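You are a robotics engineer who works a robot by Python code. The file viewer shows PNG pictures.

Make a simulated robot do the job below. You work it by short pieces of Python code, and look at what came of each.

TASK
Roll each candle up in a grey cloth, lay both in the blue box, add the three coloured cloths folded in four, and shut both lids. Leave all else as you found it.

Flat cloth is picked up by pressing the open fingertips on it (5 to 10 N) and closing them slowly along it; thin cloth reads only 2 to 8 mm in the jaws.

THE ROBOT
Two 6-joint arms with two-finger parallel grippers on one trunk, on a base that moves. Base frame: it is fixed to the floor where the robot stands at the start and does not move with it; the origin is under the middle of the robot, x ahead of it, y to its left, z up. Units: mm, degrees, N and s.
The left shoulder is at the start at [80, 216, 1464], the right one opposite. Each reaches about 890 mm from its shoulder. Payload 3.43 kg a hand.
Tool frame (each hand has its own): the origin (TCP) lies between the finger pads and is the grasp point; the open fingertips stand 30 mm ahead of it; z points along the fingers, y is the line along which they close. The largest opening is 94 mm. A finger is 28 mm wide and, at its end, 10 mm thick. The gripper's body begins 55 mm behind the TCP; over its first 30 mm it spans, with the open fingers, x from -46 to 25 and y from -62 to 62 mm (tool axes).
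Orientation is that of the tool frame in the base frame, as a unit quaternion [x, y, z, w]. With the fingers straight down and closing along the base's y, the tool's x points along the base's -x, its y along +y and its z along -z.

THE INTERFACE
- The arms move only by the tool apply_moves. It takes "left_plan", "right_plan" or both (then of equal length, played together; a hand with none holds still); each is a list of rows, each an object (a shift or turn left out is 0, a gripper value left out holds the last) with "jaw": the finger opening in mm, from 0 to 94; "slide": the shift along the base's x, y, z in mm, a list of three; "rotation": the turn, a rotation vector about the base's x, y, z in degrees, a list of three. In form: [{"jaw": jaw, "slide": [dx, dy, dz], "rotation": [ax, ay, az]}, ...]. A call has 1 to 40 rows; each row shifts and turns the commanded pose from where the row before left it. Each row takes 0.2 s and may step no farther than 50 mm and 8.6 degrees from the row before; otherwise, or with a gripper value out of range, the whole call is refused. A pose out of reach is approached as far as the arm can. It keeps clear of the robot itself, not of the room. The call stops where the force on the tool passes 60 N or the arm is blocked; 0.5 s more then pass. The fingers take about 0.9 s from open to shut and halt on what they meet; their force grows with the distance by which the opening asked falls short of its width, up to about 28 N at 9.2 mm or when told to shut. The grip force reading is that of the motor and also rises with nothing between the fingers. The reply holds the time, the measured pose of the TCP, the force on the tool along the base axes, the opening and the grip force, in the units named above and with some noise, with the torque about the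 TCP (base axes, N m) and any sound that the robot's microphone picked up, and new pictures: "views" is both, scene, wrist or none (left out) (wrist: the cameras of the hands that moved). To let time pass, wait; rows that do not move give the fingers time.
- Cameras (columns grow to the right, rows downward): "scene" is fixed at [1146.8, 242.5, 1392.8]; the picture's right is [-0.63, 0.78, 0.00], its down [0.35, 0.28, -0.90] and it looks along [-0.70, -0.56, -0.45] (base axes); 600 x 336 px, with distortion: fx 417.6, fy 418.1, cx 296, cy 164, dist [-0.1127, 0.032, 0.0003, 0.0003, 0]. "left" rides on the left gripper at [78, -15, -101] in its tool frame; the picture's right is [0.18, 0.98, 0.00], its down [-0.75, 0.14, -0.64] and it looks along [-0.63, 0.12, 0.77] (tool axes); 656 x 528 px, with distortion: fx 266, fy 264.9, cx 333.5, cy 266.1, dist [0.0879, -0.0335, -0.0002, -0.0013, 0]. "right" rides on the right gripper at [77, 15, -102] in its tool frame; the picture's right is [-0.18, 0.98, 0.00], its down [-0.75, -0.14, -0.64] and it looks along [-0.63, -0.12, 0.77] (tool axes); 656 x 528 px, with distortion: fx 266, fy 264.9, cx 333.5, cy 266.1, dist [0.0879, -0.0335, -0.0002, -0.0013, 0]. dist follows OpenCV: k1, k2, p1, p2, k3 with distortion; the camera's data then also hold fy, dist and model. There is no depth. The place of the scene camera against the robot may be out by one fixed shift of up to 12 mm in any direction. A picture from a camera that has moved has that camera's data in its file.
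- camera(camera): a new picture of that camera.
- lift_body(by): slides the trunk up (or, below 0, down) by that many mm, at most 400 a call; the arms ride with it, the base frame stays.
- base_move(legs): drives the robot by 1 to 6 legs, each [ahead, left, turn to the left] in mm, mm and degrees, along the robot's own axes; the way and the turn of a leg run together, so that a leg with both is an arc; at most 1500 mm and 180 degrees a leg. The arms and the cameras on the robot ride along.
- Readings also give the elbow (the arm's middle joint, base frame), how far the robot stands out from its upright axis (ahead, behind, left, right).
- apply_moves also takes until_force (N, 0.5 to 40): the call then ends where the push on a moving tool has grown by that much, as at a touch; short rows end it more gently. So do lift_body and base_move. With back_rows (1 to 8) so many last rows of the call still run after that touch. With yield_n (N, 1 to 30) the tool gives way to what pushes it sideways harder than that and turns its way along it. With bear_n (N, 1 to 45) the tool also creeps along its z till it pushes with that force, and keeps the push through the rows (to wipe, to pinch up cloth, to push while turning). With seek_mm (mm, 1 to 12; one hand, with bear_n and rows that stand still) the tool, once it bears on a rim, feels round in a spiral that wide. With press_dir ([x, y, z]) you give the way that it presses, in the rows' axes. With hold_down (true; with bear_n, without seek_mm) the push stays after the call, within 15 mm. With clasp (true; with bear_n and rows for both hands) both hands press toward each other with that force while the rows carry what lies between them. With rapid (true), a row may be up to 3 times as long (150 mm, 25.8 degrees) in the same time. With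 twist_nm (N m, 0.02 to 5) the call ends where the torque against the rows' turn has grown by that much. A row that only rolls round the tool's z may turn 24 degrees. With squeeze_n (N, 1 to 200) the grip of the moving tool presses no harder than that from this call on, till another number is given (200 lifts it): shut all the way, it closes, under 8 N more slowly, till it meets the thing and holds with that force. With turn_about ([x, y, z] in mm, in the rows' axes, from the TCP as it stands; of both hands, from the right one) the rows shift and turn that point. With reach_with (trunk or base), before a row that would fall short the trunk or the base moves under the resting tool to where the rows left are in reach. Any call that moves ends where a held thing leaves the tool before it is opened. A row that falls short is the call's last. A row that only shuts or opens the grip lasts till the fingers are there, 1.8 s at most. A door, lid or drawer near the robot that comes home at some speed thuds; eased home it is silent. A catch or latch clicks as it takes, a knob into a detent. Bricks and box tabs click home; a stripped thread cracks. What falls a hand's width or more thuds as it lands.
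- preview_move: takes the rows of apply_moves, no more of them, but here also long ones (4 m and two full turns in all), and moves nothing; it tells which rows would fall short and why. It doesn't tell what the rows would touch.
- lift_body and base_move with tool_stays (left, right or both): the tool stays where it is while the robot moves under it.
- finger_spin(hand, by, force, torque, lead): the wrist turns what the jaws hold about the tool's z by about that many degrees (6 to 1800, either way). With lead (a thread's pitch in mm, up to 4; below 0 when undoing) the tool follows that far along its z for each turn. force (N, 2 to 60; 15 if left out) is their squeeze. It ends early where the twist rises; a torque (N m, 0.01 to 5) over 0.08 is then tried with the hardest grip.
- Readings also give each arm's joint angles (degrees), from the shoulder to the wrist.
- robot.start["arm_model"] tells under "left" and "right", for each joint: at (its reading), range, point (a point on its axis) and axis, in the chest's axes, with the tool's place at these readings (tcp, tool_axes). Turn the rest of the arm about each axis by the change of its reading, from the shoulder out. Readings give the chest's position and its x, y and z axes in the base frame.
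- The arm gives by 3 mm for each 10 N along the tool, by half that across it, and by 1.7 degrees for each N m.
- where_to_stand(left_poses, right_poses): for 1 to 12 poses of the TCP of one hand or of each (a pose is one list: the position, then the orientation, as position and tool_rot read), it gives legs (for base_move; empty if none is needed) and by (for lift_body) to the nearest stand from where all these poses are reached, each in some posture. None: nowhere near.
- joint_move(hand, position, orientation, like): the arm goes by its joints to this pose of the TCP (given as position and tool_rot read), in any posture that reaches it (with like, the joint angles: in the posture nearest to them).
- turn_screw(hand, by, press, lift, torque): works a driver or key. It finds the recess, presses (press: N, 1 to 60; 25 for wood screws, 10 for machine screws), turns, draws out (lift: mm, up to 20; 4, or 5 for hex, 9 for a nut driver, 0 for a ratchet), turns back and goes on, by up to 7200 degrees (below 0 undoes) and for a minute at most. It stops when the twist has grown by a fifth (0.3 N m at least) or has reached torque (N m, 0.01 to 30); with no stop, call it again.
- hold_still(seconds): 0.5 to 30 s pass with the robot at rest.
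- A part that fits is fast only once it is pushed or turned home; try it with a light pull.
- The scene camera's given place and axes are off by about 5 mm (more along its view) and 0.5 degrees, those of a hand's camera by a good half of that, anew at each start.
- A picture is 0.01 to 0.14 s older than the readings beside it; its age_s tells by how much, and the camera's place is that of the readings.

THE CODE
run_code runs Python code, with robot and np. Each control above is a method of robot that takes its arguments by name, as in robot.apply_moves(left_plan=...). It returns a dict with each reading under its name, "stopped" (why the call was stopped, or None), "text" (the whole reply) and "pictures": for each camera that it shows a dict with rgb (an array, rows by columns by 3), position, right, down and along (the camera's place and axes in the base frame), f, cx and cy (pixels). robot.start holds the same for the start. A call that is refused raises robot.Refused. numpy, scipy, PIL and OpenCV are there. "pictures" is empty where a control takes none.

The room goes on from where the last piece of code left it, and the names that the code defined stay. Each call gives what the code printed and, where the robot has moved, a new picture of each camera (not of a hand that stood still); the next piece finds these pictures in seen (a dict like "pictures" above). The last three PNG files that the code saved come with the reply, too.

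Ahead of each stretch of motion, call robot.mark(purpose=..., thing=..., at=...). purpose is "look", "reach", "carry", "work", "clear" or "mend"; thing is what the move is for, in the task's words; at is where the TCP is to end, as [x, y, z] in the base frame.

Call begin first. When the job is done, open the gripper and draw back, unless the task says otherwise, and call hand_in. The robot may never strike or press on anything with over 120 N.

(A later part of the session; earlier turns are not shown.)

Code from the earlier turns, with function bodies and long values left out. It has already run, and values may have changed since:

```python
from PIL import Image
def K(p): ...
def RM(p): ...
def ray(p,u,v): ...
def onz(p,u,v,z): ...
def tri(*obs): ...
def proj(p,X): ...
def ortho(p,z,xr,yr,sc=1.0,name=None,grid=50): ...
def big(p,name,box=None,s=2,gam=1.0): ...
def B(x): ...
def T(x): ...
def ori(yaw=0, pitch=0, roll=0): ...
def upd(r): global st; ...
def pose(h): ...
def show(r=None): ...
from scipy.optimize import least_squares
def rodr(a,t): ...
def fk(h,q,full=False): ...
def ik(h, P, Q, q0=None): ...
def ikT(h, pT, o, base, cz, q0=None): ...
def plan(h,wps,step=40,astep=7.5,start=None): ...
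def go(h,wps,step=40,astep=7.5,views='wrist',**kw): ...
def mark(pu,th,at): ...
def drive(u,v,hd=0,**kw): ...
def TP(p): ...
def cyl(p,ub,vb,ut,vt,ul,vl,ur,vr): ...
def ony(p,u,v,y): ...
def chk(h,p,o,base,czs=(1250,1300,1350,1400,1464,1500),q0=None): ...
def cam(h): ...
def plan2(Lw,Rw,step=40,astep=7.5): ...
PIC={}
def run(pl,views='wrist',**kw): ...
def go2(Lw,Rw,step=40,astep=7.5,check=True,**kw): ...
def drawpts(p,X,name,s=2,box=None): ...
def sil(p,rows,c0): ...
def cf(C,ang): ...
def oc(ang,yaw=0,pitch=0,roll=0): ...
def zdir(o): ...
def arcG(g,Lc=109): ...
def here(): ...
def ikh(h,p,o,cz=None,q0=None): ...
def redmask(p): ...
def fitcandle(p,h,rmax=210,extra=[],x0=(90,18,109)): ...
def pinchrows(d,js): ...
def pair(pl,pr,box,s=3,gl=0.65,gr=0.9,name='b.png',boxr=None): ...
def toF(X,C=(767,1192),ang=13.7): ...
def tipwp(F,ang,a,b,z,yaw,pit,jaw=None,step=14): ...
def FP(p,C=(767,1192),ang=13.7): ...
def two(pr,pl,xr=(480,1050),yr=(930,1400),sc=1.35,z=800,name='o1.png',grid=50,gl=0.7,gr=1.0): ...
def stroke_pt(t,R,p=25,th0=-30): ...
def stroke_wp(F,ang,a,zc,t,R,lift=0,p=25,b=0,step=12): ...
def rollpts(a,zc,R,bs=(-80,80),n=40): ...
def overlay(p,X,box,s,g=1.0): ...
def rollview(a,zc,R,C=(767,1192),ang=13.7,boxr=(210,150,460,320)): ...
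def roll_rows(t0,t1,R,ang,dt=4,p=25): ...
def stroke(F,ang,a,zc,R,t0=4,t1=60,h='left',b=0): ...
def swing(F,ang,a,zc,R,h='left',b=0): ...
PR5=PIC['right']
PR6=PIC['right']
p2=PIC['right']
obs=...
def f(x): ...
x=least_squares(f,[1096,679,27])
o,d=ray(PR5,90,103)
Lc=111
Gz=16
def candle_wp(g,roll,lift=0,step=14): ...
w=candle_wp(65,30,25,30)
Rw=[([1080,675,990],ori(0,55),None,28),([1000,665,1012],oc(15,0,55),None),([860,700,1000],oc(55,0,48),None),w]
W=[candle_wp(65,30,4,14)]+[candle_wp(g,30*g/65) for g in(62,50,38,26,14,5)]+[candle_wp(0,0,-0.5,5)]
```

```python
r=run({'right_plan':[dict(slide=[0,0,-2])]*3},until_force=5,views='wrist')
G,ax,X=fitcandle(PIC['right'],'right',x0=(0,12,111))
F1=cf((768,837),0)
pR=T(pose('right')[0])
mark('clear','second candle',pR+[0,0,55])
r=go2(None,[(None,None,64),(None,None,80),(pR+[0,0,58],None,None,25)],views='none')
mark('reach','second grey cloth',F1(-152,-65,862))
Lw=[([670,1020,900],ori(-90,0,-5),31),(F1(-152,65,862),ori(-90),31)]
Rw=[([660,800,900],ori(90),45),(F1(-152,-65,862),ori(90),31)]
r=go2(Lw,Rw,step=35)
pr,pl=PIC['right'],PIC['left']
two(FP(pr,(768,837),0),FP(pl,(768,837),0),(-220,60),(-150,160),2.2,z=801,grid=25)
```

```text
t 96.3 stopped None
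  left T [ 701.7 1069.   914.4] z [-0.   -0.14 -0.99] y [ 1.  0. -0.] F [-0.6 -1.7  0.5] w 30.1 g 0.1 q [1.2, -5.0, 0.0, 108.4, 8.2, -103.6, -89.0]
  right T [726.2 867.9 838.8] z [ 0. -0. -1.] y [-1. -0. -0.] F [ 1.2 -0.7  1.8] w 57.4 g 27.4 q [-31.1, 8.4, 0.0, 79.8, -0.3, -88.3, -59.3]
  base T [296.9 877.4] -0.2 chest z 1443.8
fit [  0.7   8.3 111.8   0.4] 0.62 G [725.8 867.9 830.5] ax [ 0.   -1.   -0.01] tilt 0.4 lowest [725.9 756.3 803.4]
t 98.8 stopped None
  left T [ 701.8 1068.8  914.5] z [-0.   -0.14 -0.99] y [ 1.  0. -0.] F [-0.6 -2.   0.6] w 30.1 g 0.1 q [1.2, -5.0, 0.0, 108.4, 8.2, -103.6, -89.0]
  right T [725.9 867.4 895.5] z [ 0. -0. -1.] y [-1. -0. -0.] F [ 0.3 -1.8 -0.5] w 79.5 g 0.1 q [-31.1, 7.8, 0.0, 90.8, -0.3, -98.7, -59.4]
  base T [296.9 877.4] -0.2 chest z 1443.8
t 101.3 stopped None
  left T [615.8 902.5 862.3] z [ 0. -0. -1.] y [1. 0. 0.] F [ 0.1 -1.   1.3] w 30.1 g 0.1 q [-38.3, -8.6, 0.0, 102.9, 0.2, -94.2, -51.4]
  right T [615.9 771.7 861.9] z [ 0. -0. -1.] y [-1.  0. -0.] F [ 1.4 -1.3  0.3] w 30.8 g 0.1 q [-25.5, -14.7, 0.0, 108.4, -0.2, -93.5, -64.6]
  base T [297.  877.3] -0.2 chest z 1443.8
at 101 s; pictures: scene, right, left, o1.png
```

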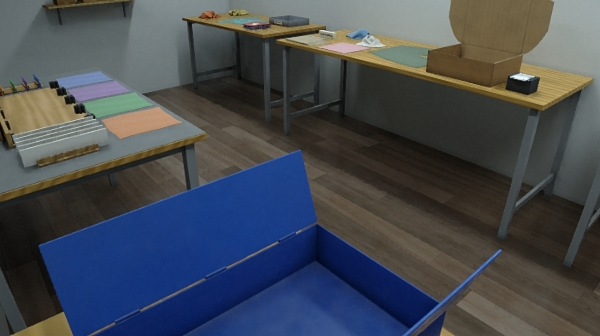

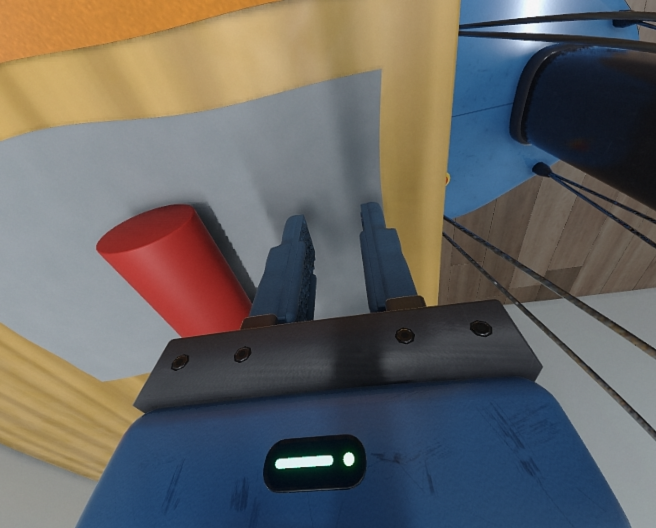

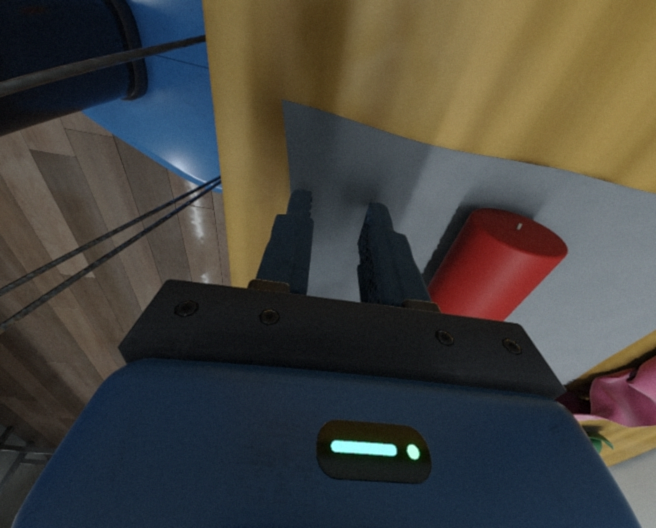

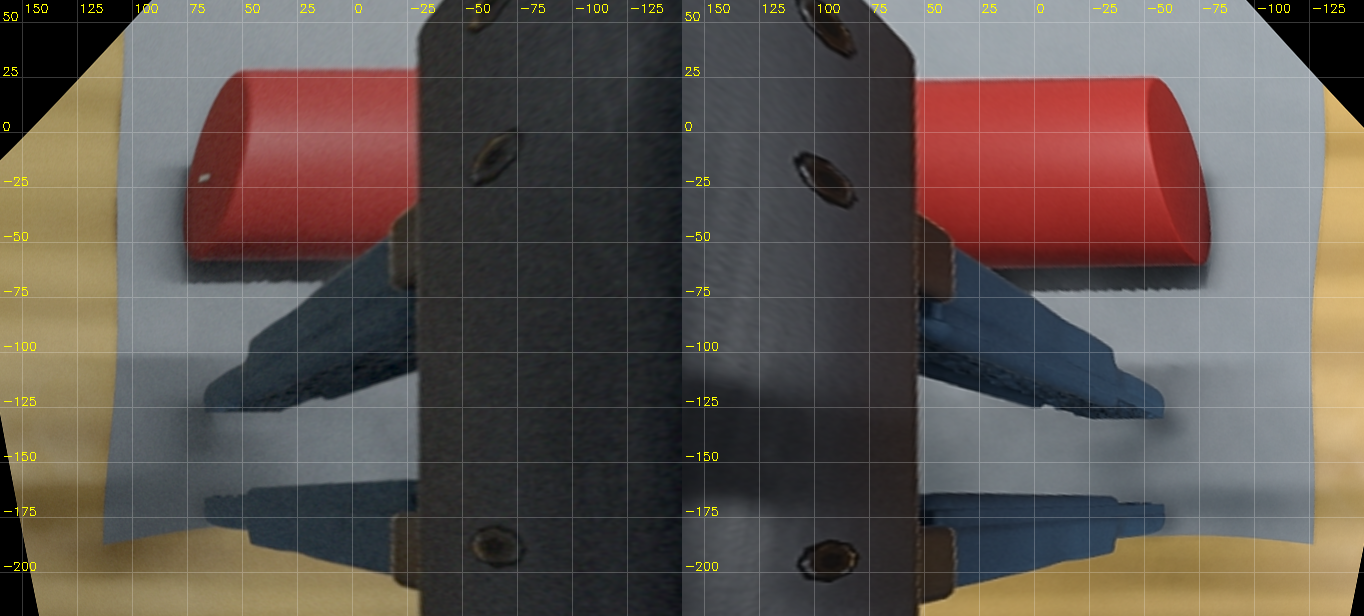

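```python
fr,fl=FP(pr,(768,837),0),FP(pl,(768,837),0)
print(onz(fr,147,229,828).round(1),onz(fl,519,231,828).round(1))
mark('reach','second grey cloth',F1(-156,-69,831))
r=go2([(F1(-156,61,833),ori(-90),None,16)],[(F1(-156,-69,833),ori(90),None,16)],views='none')
mark('work','second grey cloth',F1(-144,-69,831))
aB=B([1,0,0])
js=[(31,0)]*4+[(25,2.5),(19,2.5),(13,2.5),(6,2.5),(0,2),(0,0),(0,0)]
r=run({'left_plan':pinchrows(aB,js),'right_plan':pinchrows(aB,js)},bear_n=7)
pair(PIC['left'],PIC['right'],(260,80,420,260),4)
```

```text
[-45.4 -78.5 828. ] [-42.4  76.7 828. ]
t 102.2 stopped None
  left T [612.3 898.1 833.1] z [-0.01  0.   -1.  ] y [ 1.   -0.01 -0.01] F [-0.8 -0.2  0.1] w 30.1 g 0.1 q [-39.4, -7.9, 0.0, 97.0, 0.2, -89.5, -50.8]
  right T [611.8 767.4 833.2] z [-0.  0. -1.] y [-1.  0.  0.] F [ 1.5 -1.6  1.7] w 30.8 g 0.0 q [-24.6, -15.0, 0.0, 103.4, 0.2, -88.5, -65.5]
  base T [297.1 877.4] -0.2 chest z 1443.8
t 104.6 stopped None
  left T [622.6 896.6 831.3] z [ 0.  0. -1.] y [ 1.   -0.01  0.  ] F [-2.  -0.3  8.6] w 0.0 g 18.3 q [-38.3, -6.4, 0.0, 95.2, 0.0, -88.8, -51.8]
  right T [622.9 768.5 831.6] z [ 0.  0. -1.] y [-1.  0. -0.] F [-0.7 -0.6  7.7] w 1.9 g 10.8 q [-23.8, -13.4, 0.0, 101.6, 0.1, -88.2, -66.3]
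  base T [296.9 877.4] -0.2 chest z 1443.9
at 105 s; pictures: scene, right, left, b.png
```

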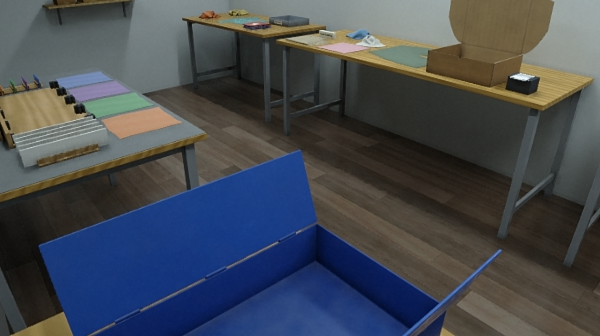

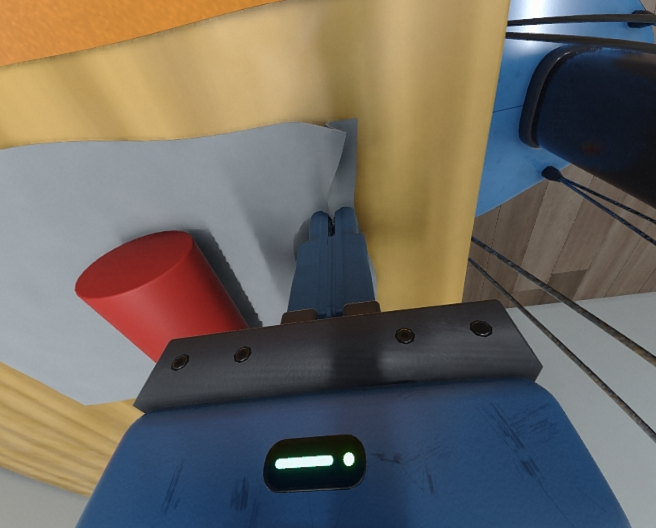

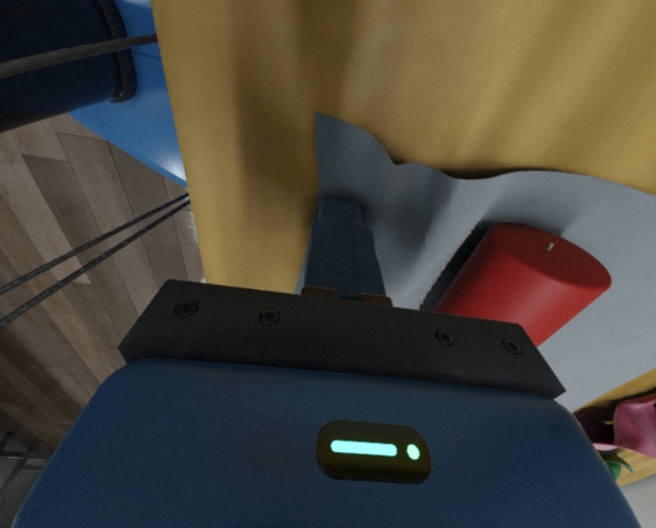

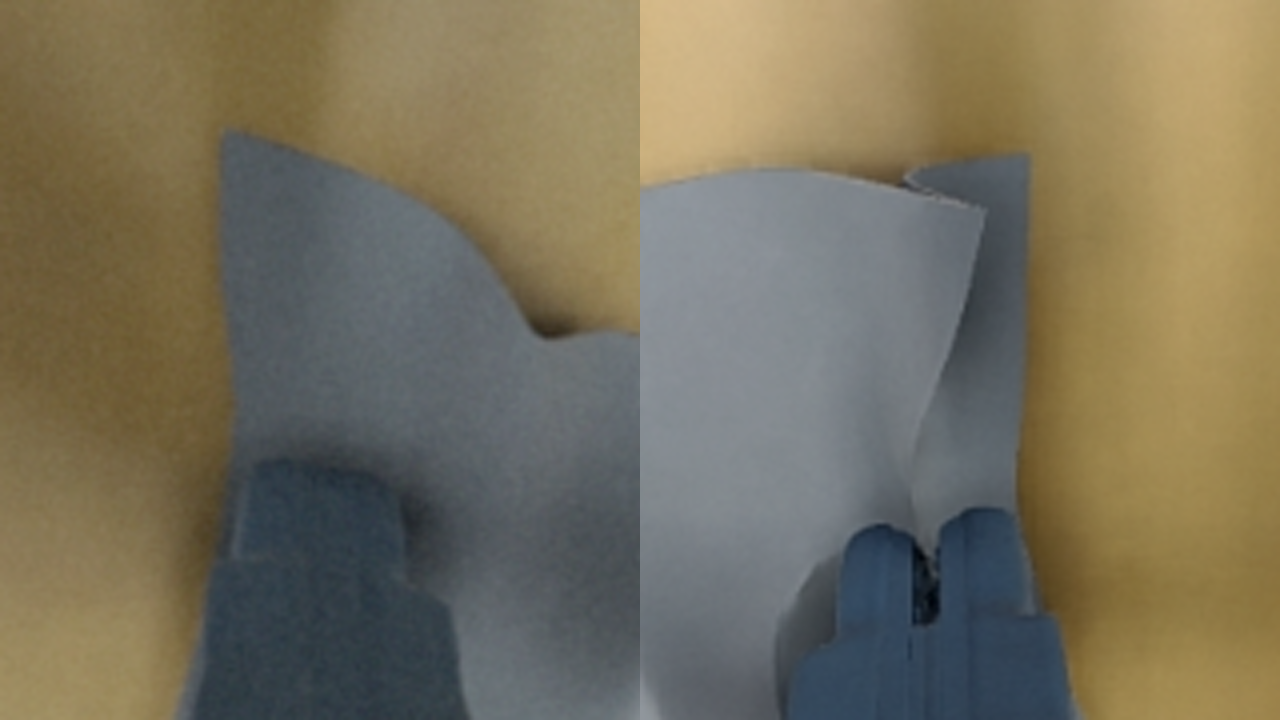

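```python
mark('mend','second grey cloth',F1(-138,61,831))
r=go2([(F1(-142,61,842),ori(-90),None,12),(F1(-130,61,842),ori(-90),40,4),(F1(-130,61,833),ori(-90),None,10)],None,views='wrist')
big(PIC['left'],'c.png',(220,80,460,300),3,0.65)
js=[(40,0)]*4+[(35,-1),(30,-1),(25,-1),(19,-1),(13,-1.5),(6,-1.5),(0,-1),(0,0),(0,0)]
r=run({'left_plan':pinchrows(aB,js)},bear_n=7)
PIC['right']=cam('right')
pair(PIC['left'],PIC['right'],(260,80,420,260),4)
```

```text
t 106.0 stopped None
  left T [639.4 898.4 831.4] z [-0.    0.01 -1.  ] y [ 1.  0. -0.] F [-0.5 -0.3  3.9] w 40.0 g 0.1 q [-36.4, -4.4, 0.0, 93.2, -0.1, -89.2, -53.2]
  right T [623.4 768.4 831.6] z [ 0.  0. -1.] y [-1.  0. -0.] F [-0.1 -0.8  6.8] w 1.9 g 10.7 q [-23.8, -13.3, 0.0, 101.6, 0.0, -88.2, -66.3]
  base T [296.9 877.4] -0.2 chest z 1443.9
t 108.9 stopped None
  left T [632.3 898.3 831.4] z [ 0.  0. -1.] y [1. 0. 0.] F [ 0.7 -0.9  8.9] w 2.1 g 21.0 q [-37.2, -5.5, 0.0, 94.4, -0.1, -88.7, -52.4]
  right T [623.4 768.4 831.5] z [ 0.  0. -1.] y [-1.  0. -0.] F [-0.4 -0.8  7.9] w 1.9 g 10.4 q [-23.8, -13.3, 0.0, 101.7, 0.1, -88.2, -66.3]
  base T [297.1 877.4] -0.2 chest z 1443.8
at 109 s; pictures: scene, left, c.png, b.png
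```

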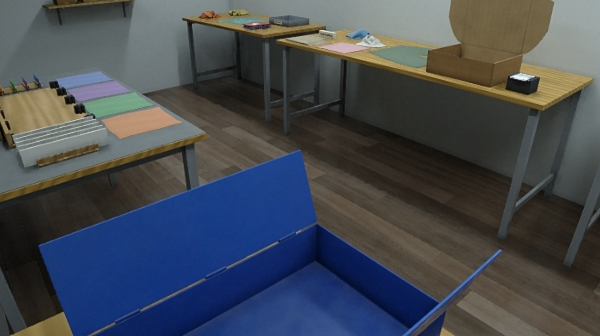

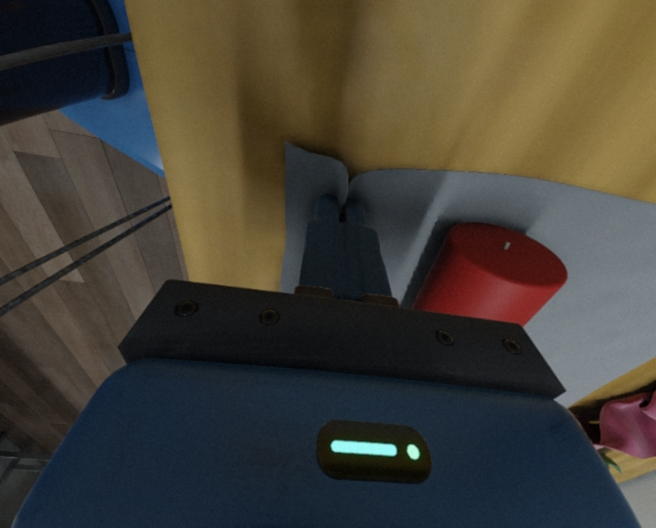

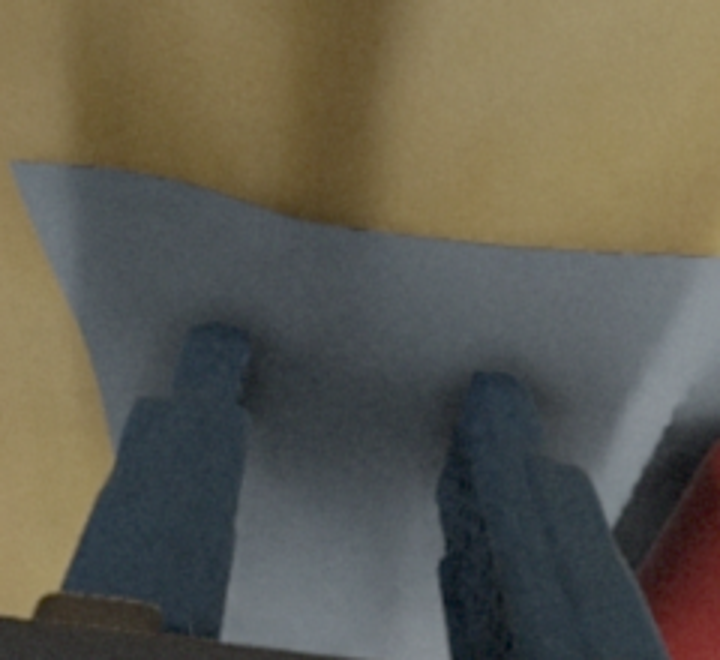

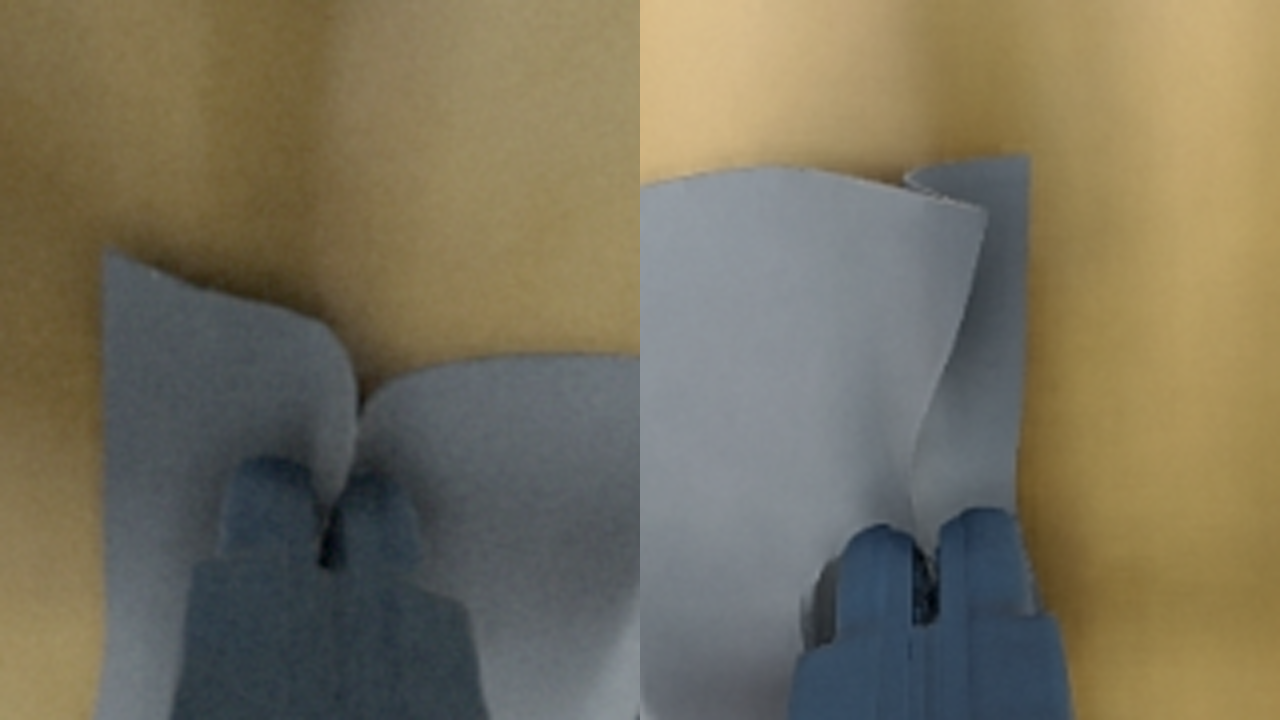

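```python
C1=(768,837)
fr,fl=FP(PIC['right'],C1,0),FP(PIC['left'],C1,0)
def endface(p,uv,z=828): return onz(p,*uv,z).round(1)
Image.fromarray(np.hstack([overlay(fl,rollpts(-52,828,26.3,(78,)),(400,190,620,340),3,0.7),overlay(fr,rollpts(-45,828,26.3,(-79,)),(40,200,260,350),3,0.9)])).save('b.png')
print(endface(fl,(506,252)),endface(fr,(134,263)))
print(toF(T(pose('left')[0]),C1,0),toF(T(pose('right')[0]),C1,0))
```

```text
[-52.2  75.7 828. ] [-47.1 -79.6 828. ]
[-135.7   61.3  831.4] [-144.6  -68.6  831.5]
at 109 s; pictures: b.png
```

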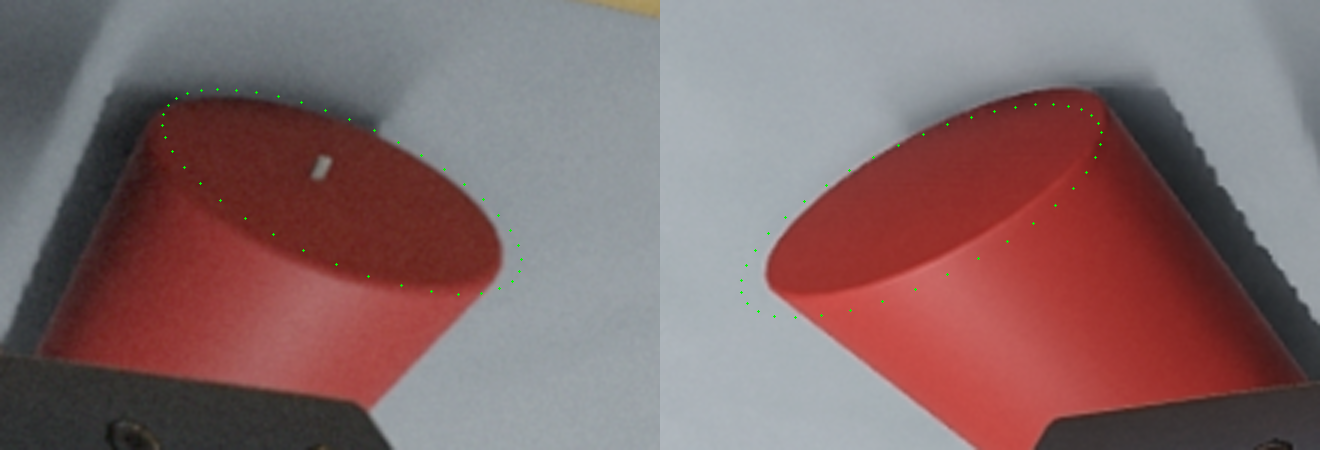

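```python
pathR=[(-94,-15,0),(-87,6,0),(-68,30,0),(-33,48,-3),(0,39,-7),(28,35,-8),(52,25,-8)]
pathL=[(-80,-15,0),(-74,4,0),(-58,23,0),(-30,37,-3),(-12,36,-7),(17,35,-8),(42,31,-8)]
Lw=[tipwp(F1,0,-54+x,61,828+z,-90,pit,None,14 if x<5 else 9) for x,z,pit in pathL];Rw=[tipwp(F1,0,-48+x,-68.5,828+z,90,pit,None,14 if x<5 else 9) for x,z,pit in pathR]
mark('work','second grey cloth',Rw[-1][0])
r=go2(Lw,Rw)
pair(PIC['left'],PIC['right'],(220,70,450,300),2.8)
fr,fl=FP(PIC['right'],C1,0),FP(PIC['left'],C1,0)
two(fr,fl,(-100,200),(-150,160),2.2,z=830,grid=25)
```

```text
t 113.4 stopped None
  left T [758.6 898.2 885.9] z [-0.14  0.   -0.99] y [ 0.99 -0.   -0.14] F [-0.3  0.4  0.6] w 2.1 g 20.9 q [-25.2, 15.6, 0.0, 78.2, 3.4, -101.2, -64.4]
  right T [776.5 767.7 881.1] z [-0.14 -0.   -0.99] y [-0.99  0.    0.14] F [ 1.9 -0.   2.1] w 1.9 g 10.2 q [-14.3, 13.7, 0.0, 80.0, 1.9, -101.5, -75.6]
  base T [297.  877.5] -0.2 chest z 1443.8
at 113 s; pictures: scene, right, left, b.png, o1.png
```

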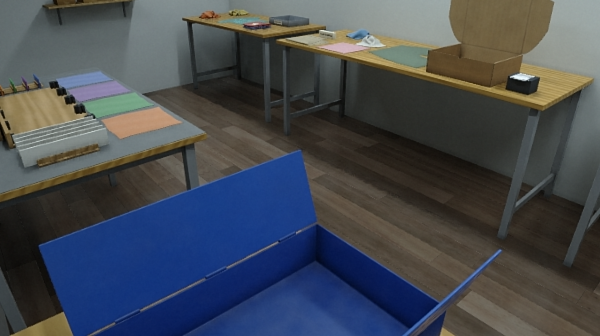

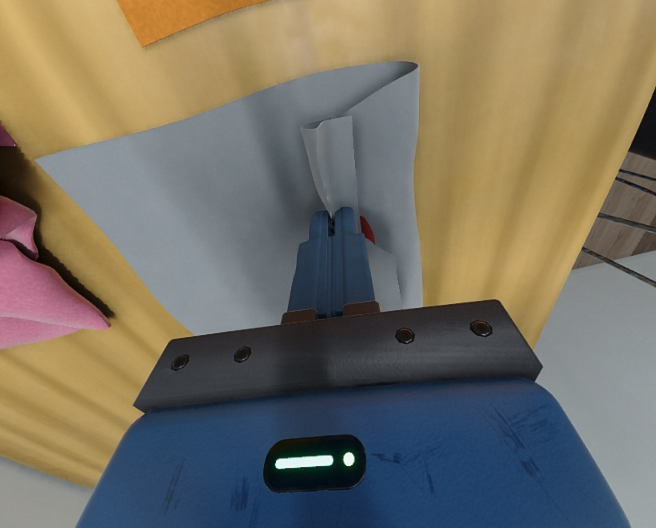

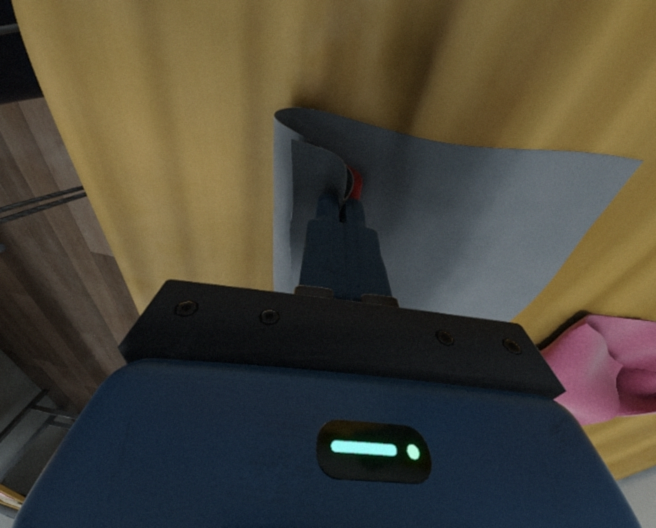

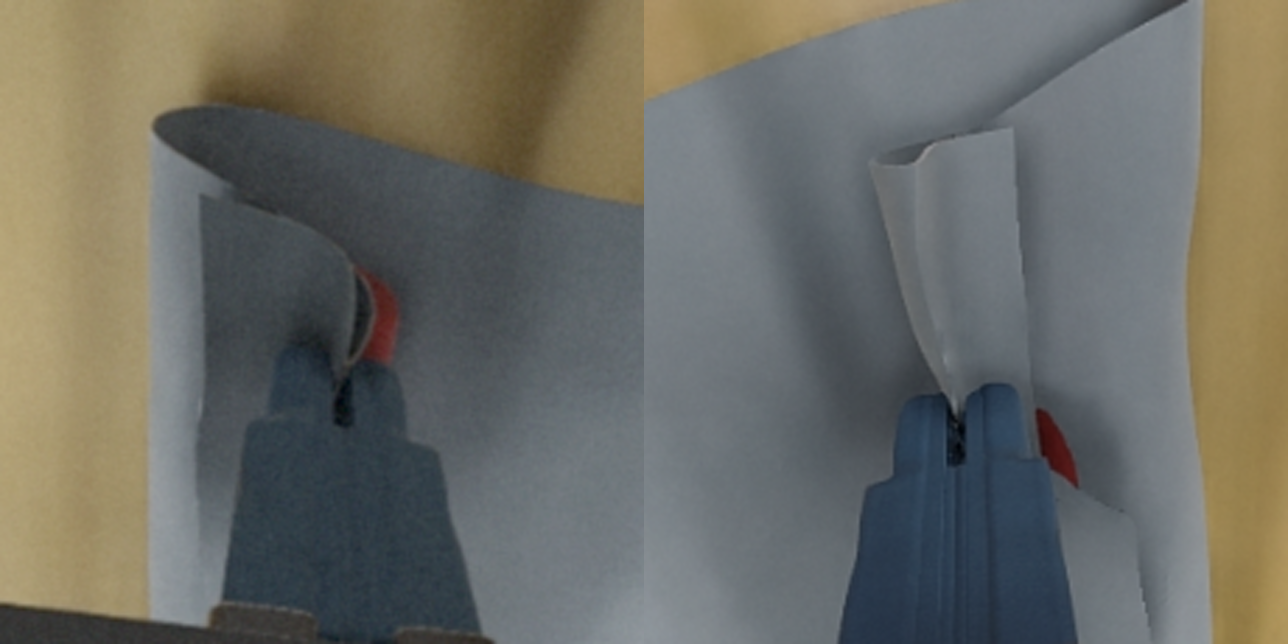

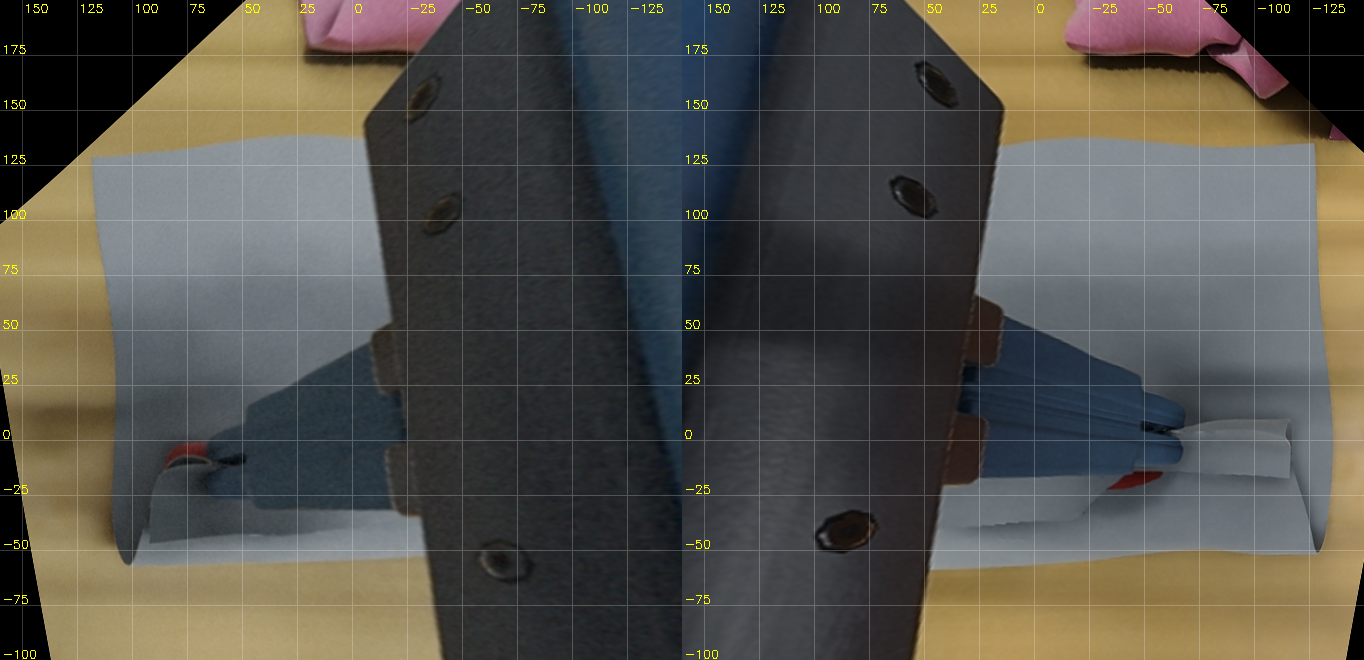

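```python
pathL=[(-8,859,-8,10),(0,860,-6,22),(2,860,-6,22),(16,855,-6,22),(30,850,-6,22),(36,875,-3,22),(15,903,0,22)]
pathR=[(10,855,-8,10),(17,856,-6,22),(18,856,-6,22),(25,853,-6,22),(32,850,-6,22),(36,875,-3,22),(15,903,0,22)]
Lw=[tipwp(F1,0,x,61,z,-90,pit,j,10 if z<870 else 18) for x,z,pit,j in pathL];Rw=[tipwp(F1,0,x,-68.5,z,90,pit,j,10 if z<870 else 18) for x,z,pit,j in pathR]
mark('clear','second grey cloth',Rw[-1][0])
r=go2(Lw,Rw)
pair(PIC['left'],PIC['right'],(220,50,470,320),2.6)
fr,fl=FP(PIC['right'],C1,0),FP(PIC['left'],C1,0)
two(fr,fl,(-100,200),(-150,160),2.2,z=803,grid=25)
```

```text
t 116.2 stopped None
  left T [783.5 898.8 932.3] z [ 0.  0. -1.] y [1. 0. 0.] F [ 0.2  0.5 -0.1] w 22.1 g 0.0 q [-25.3, 15.0, 0.0, 87.8, 0.0, -102.7, -64.3]
  right T [783.7 768.3 932.1] z [-0.  0. -1.] y [-1.  0.  0.] F [-0.4 -1.6  0.8] w 21.9 g 0.0 q [-15.0, 10.7, 0.0, 93.7, 0.3, -104.5, -75.0]
  base T [296.9 877.4] -0.2 chest z 1443.8
at 116 s; pictures: scene, right, left, b.png, o1.png
```

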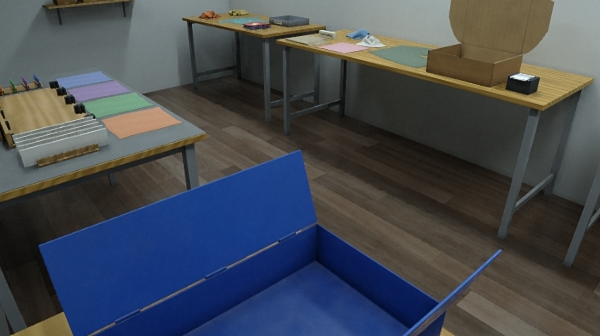

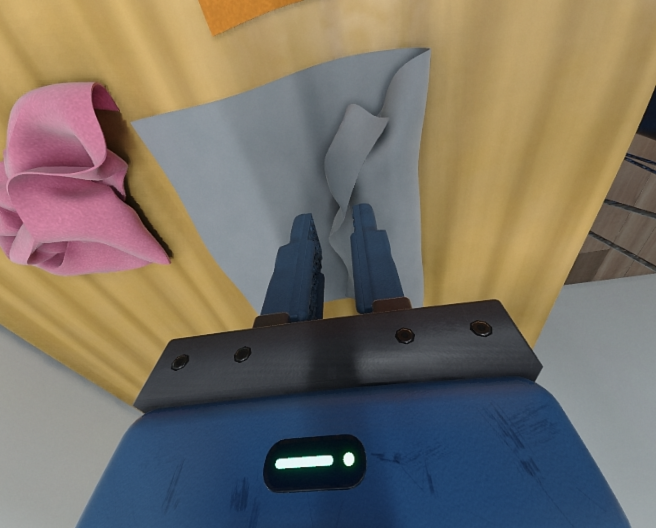

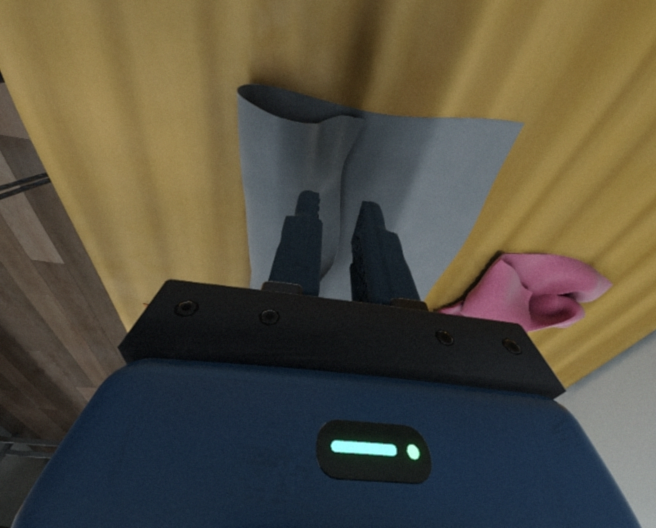

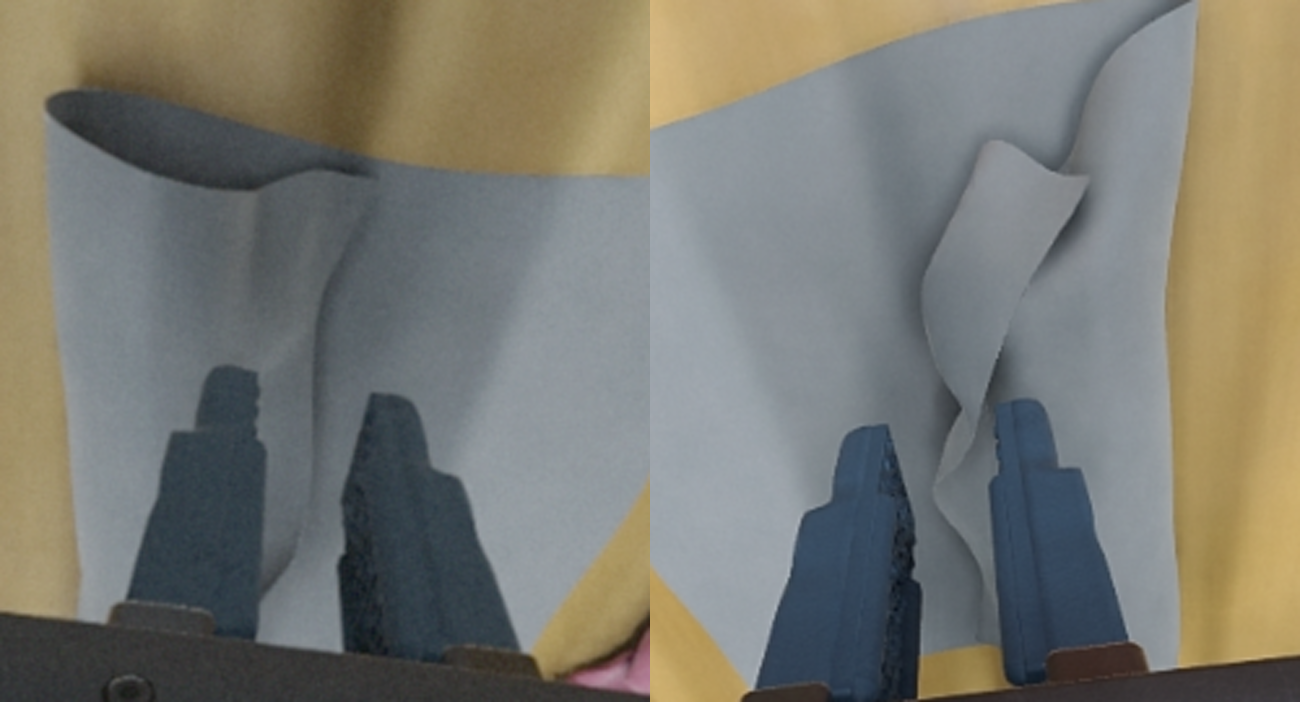

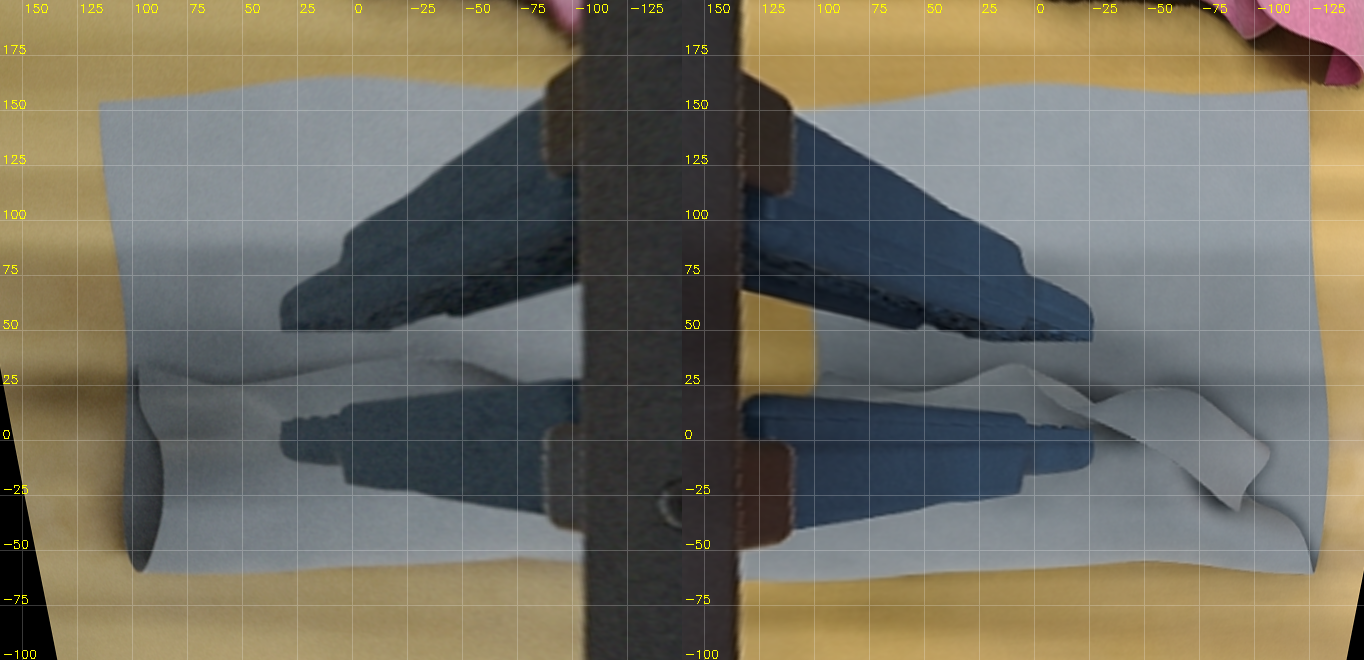

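```python
a0=-23
w=stroke_wp(F1,0,a0,827.3,20,28,12,b=-2)
Lw=[(F1(-25,45,935),oc(0,-45,12),94),(w[0],w[1],94)]
Rw=[(F1(25,-150,930),oc(0,90,0,15),94),(F1(35,-205,905),oc(0,90,0,30),94)]
mark('reach','second candle in grey cloth',w[0])
r=go2(Lw,Rw,astep=8)
rollview(a0,827.5,27,C1,0)
```

```text
t 119.8 stopped None
  left T [724.  834.4 894.3] z [ 0.42 -0.   -0.91] y [0.01 1.   0.  ] F [-0.5 -0.3 -0.3] w 94.0 g 0.0 q [-44.7, 1.1, 0.0, 95.1, -17.7, -78.4, 45.3]
  right T [802.2 632.8 904.2] z [-0.    0.5  -0.87] y [-1. -0.  0.] F [0.9 0.1 0.9] w 93.8 g 0.1 q [16.8, 14.2, 0.0, 78.8, 29.2, -101.2, -103.4]
  base T [297.  877.3] -0.2 chest z 1443.8
at 120 s; pictures: scene, right, left, b.png, c.png
```

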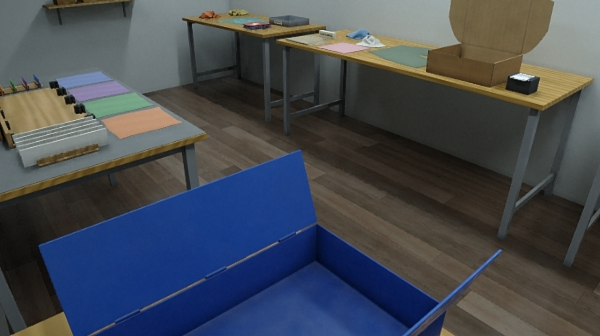

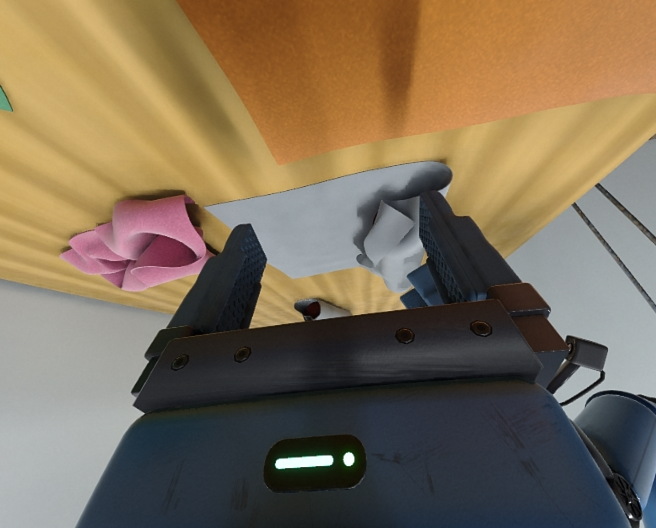

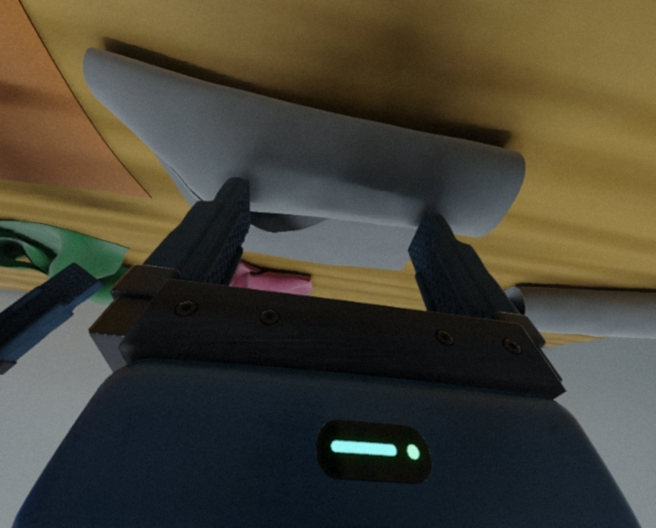

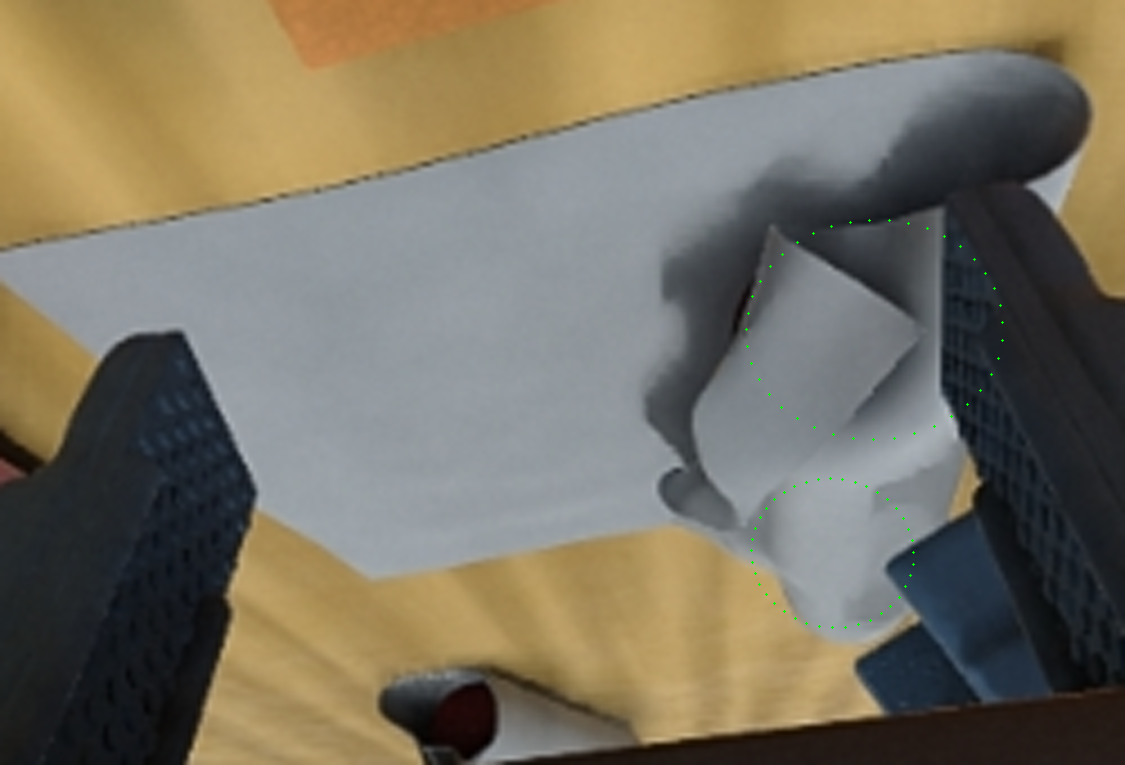

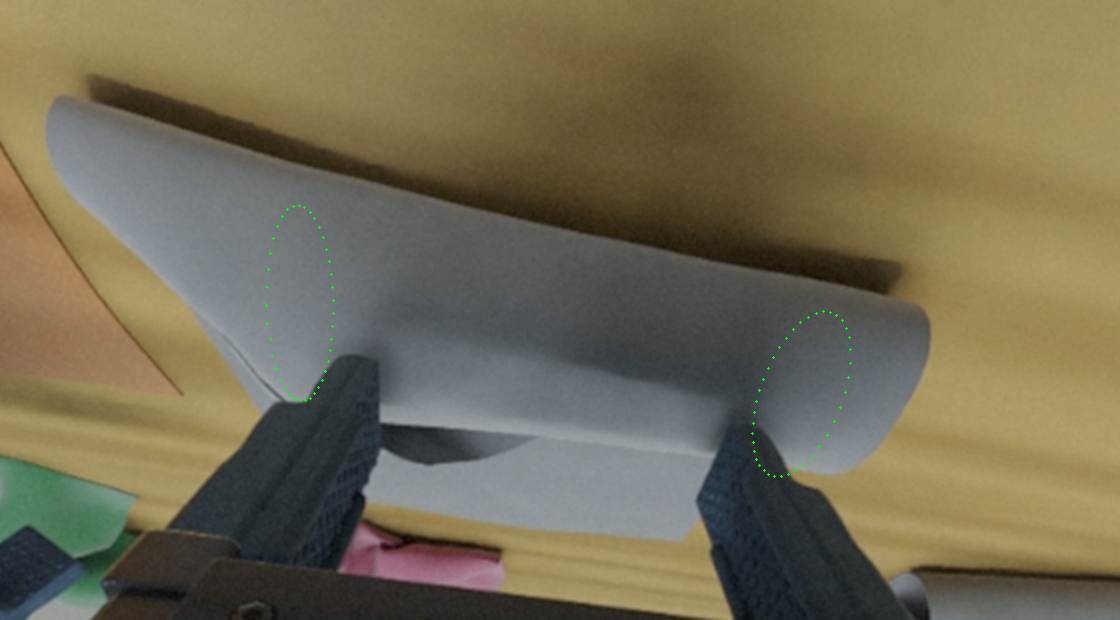

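```python
a0=-24
mark('work','second candle in grey cloth',stroke_wp(F1,0,a0+16,827.3,32,28,b=-2)[0])
r=go2([stroke_wp(F1,0,a0,827.3,16,28,1.0,b=-2,step=8)],None,views='none')
r=run({'left_plan':[{}]*2+roll_rows(16,32,28,0)},bear_n=5,press_dir=[0,0,-1])
PIC['right']=cam('right');rollview(a0+16,827.5,27,C1,0)
```

```text
t 120.7 stopped None
  left T [718.5 835.3 880.7] z [ 0.42  0.   -0.91] y [-0.  1.  0.] F [-1.1 -1.1  1.7] w 94.0 g 0.0 q [-45.3, 0.6, 0.0, 93.3, -18.2, -76.4, 47.1]
  right T [802.1 633.  904.4] z [-0.    0.5  -0.87] y [-1. -0.  0.] F [0.9 0.1 0.9] w 93.8 g 0.1 q [16.8, 14.2, 0.0, 78.8, 29.2, -101.2, -103.4]
  base T [297.  877.3] -0.2 chest z 1443.8
t 122.3 stopped None
  left T [749.1 835.6 886. ] z [ 0.42  0.01 -0.91] y [-0.01  1.    0.01] F [-2.8  1.2  5.6] w 94.0 g 0.0 q [-42.0, 4.3, 0.0, 90.0, -17.3, -76.4, 43.8]
  right T [802.1 633.  904.3] z [-0.    0.5  -0.87] y [-1. -0.  0.] F [1.  0.1 1. ] w 93.8 g 0.0 q [16.8, 14.2, 0.0, 78.8, 29.2, -101.1, -103.4]
  base T [297.  877.5] -0.2 chest z 1443.8
at 122 s; pictures: scene, left, b.png, c.png
```

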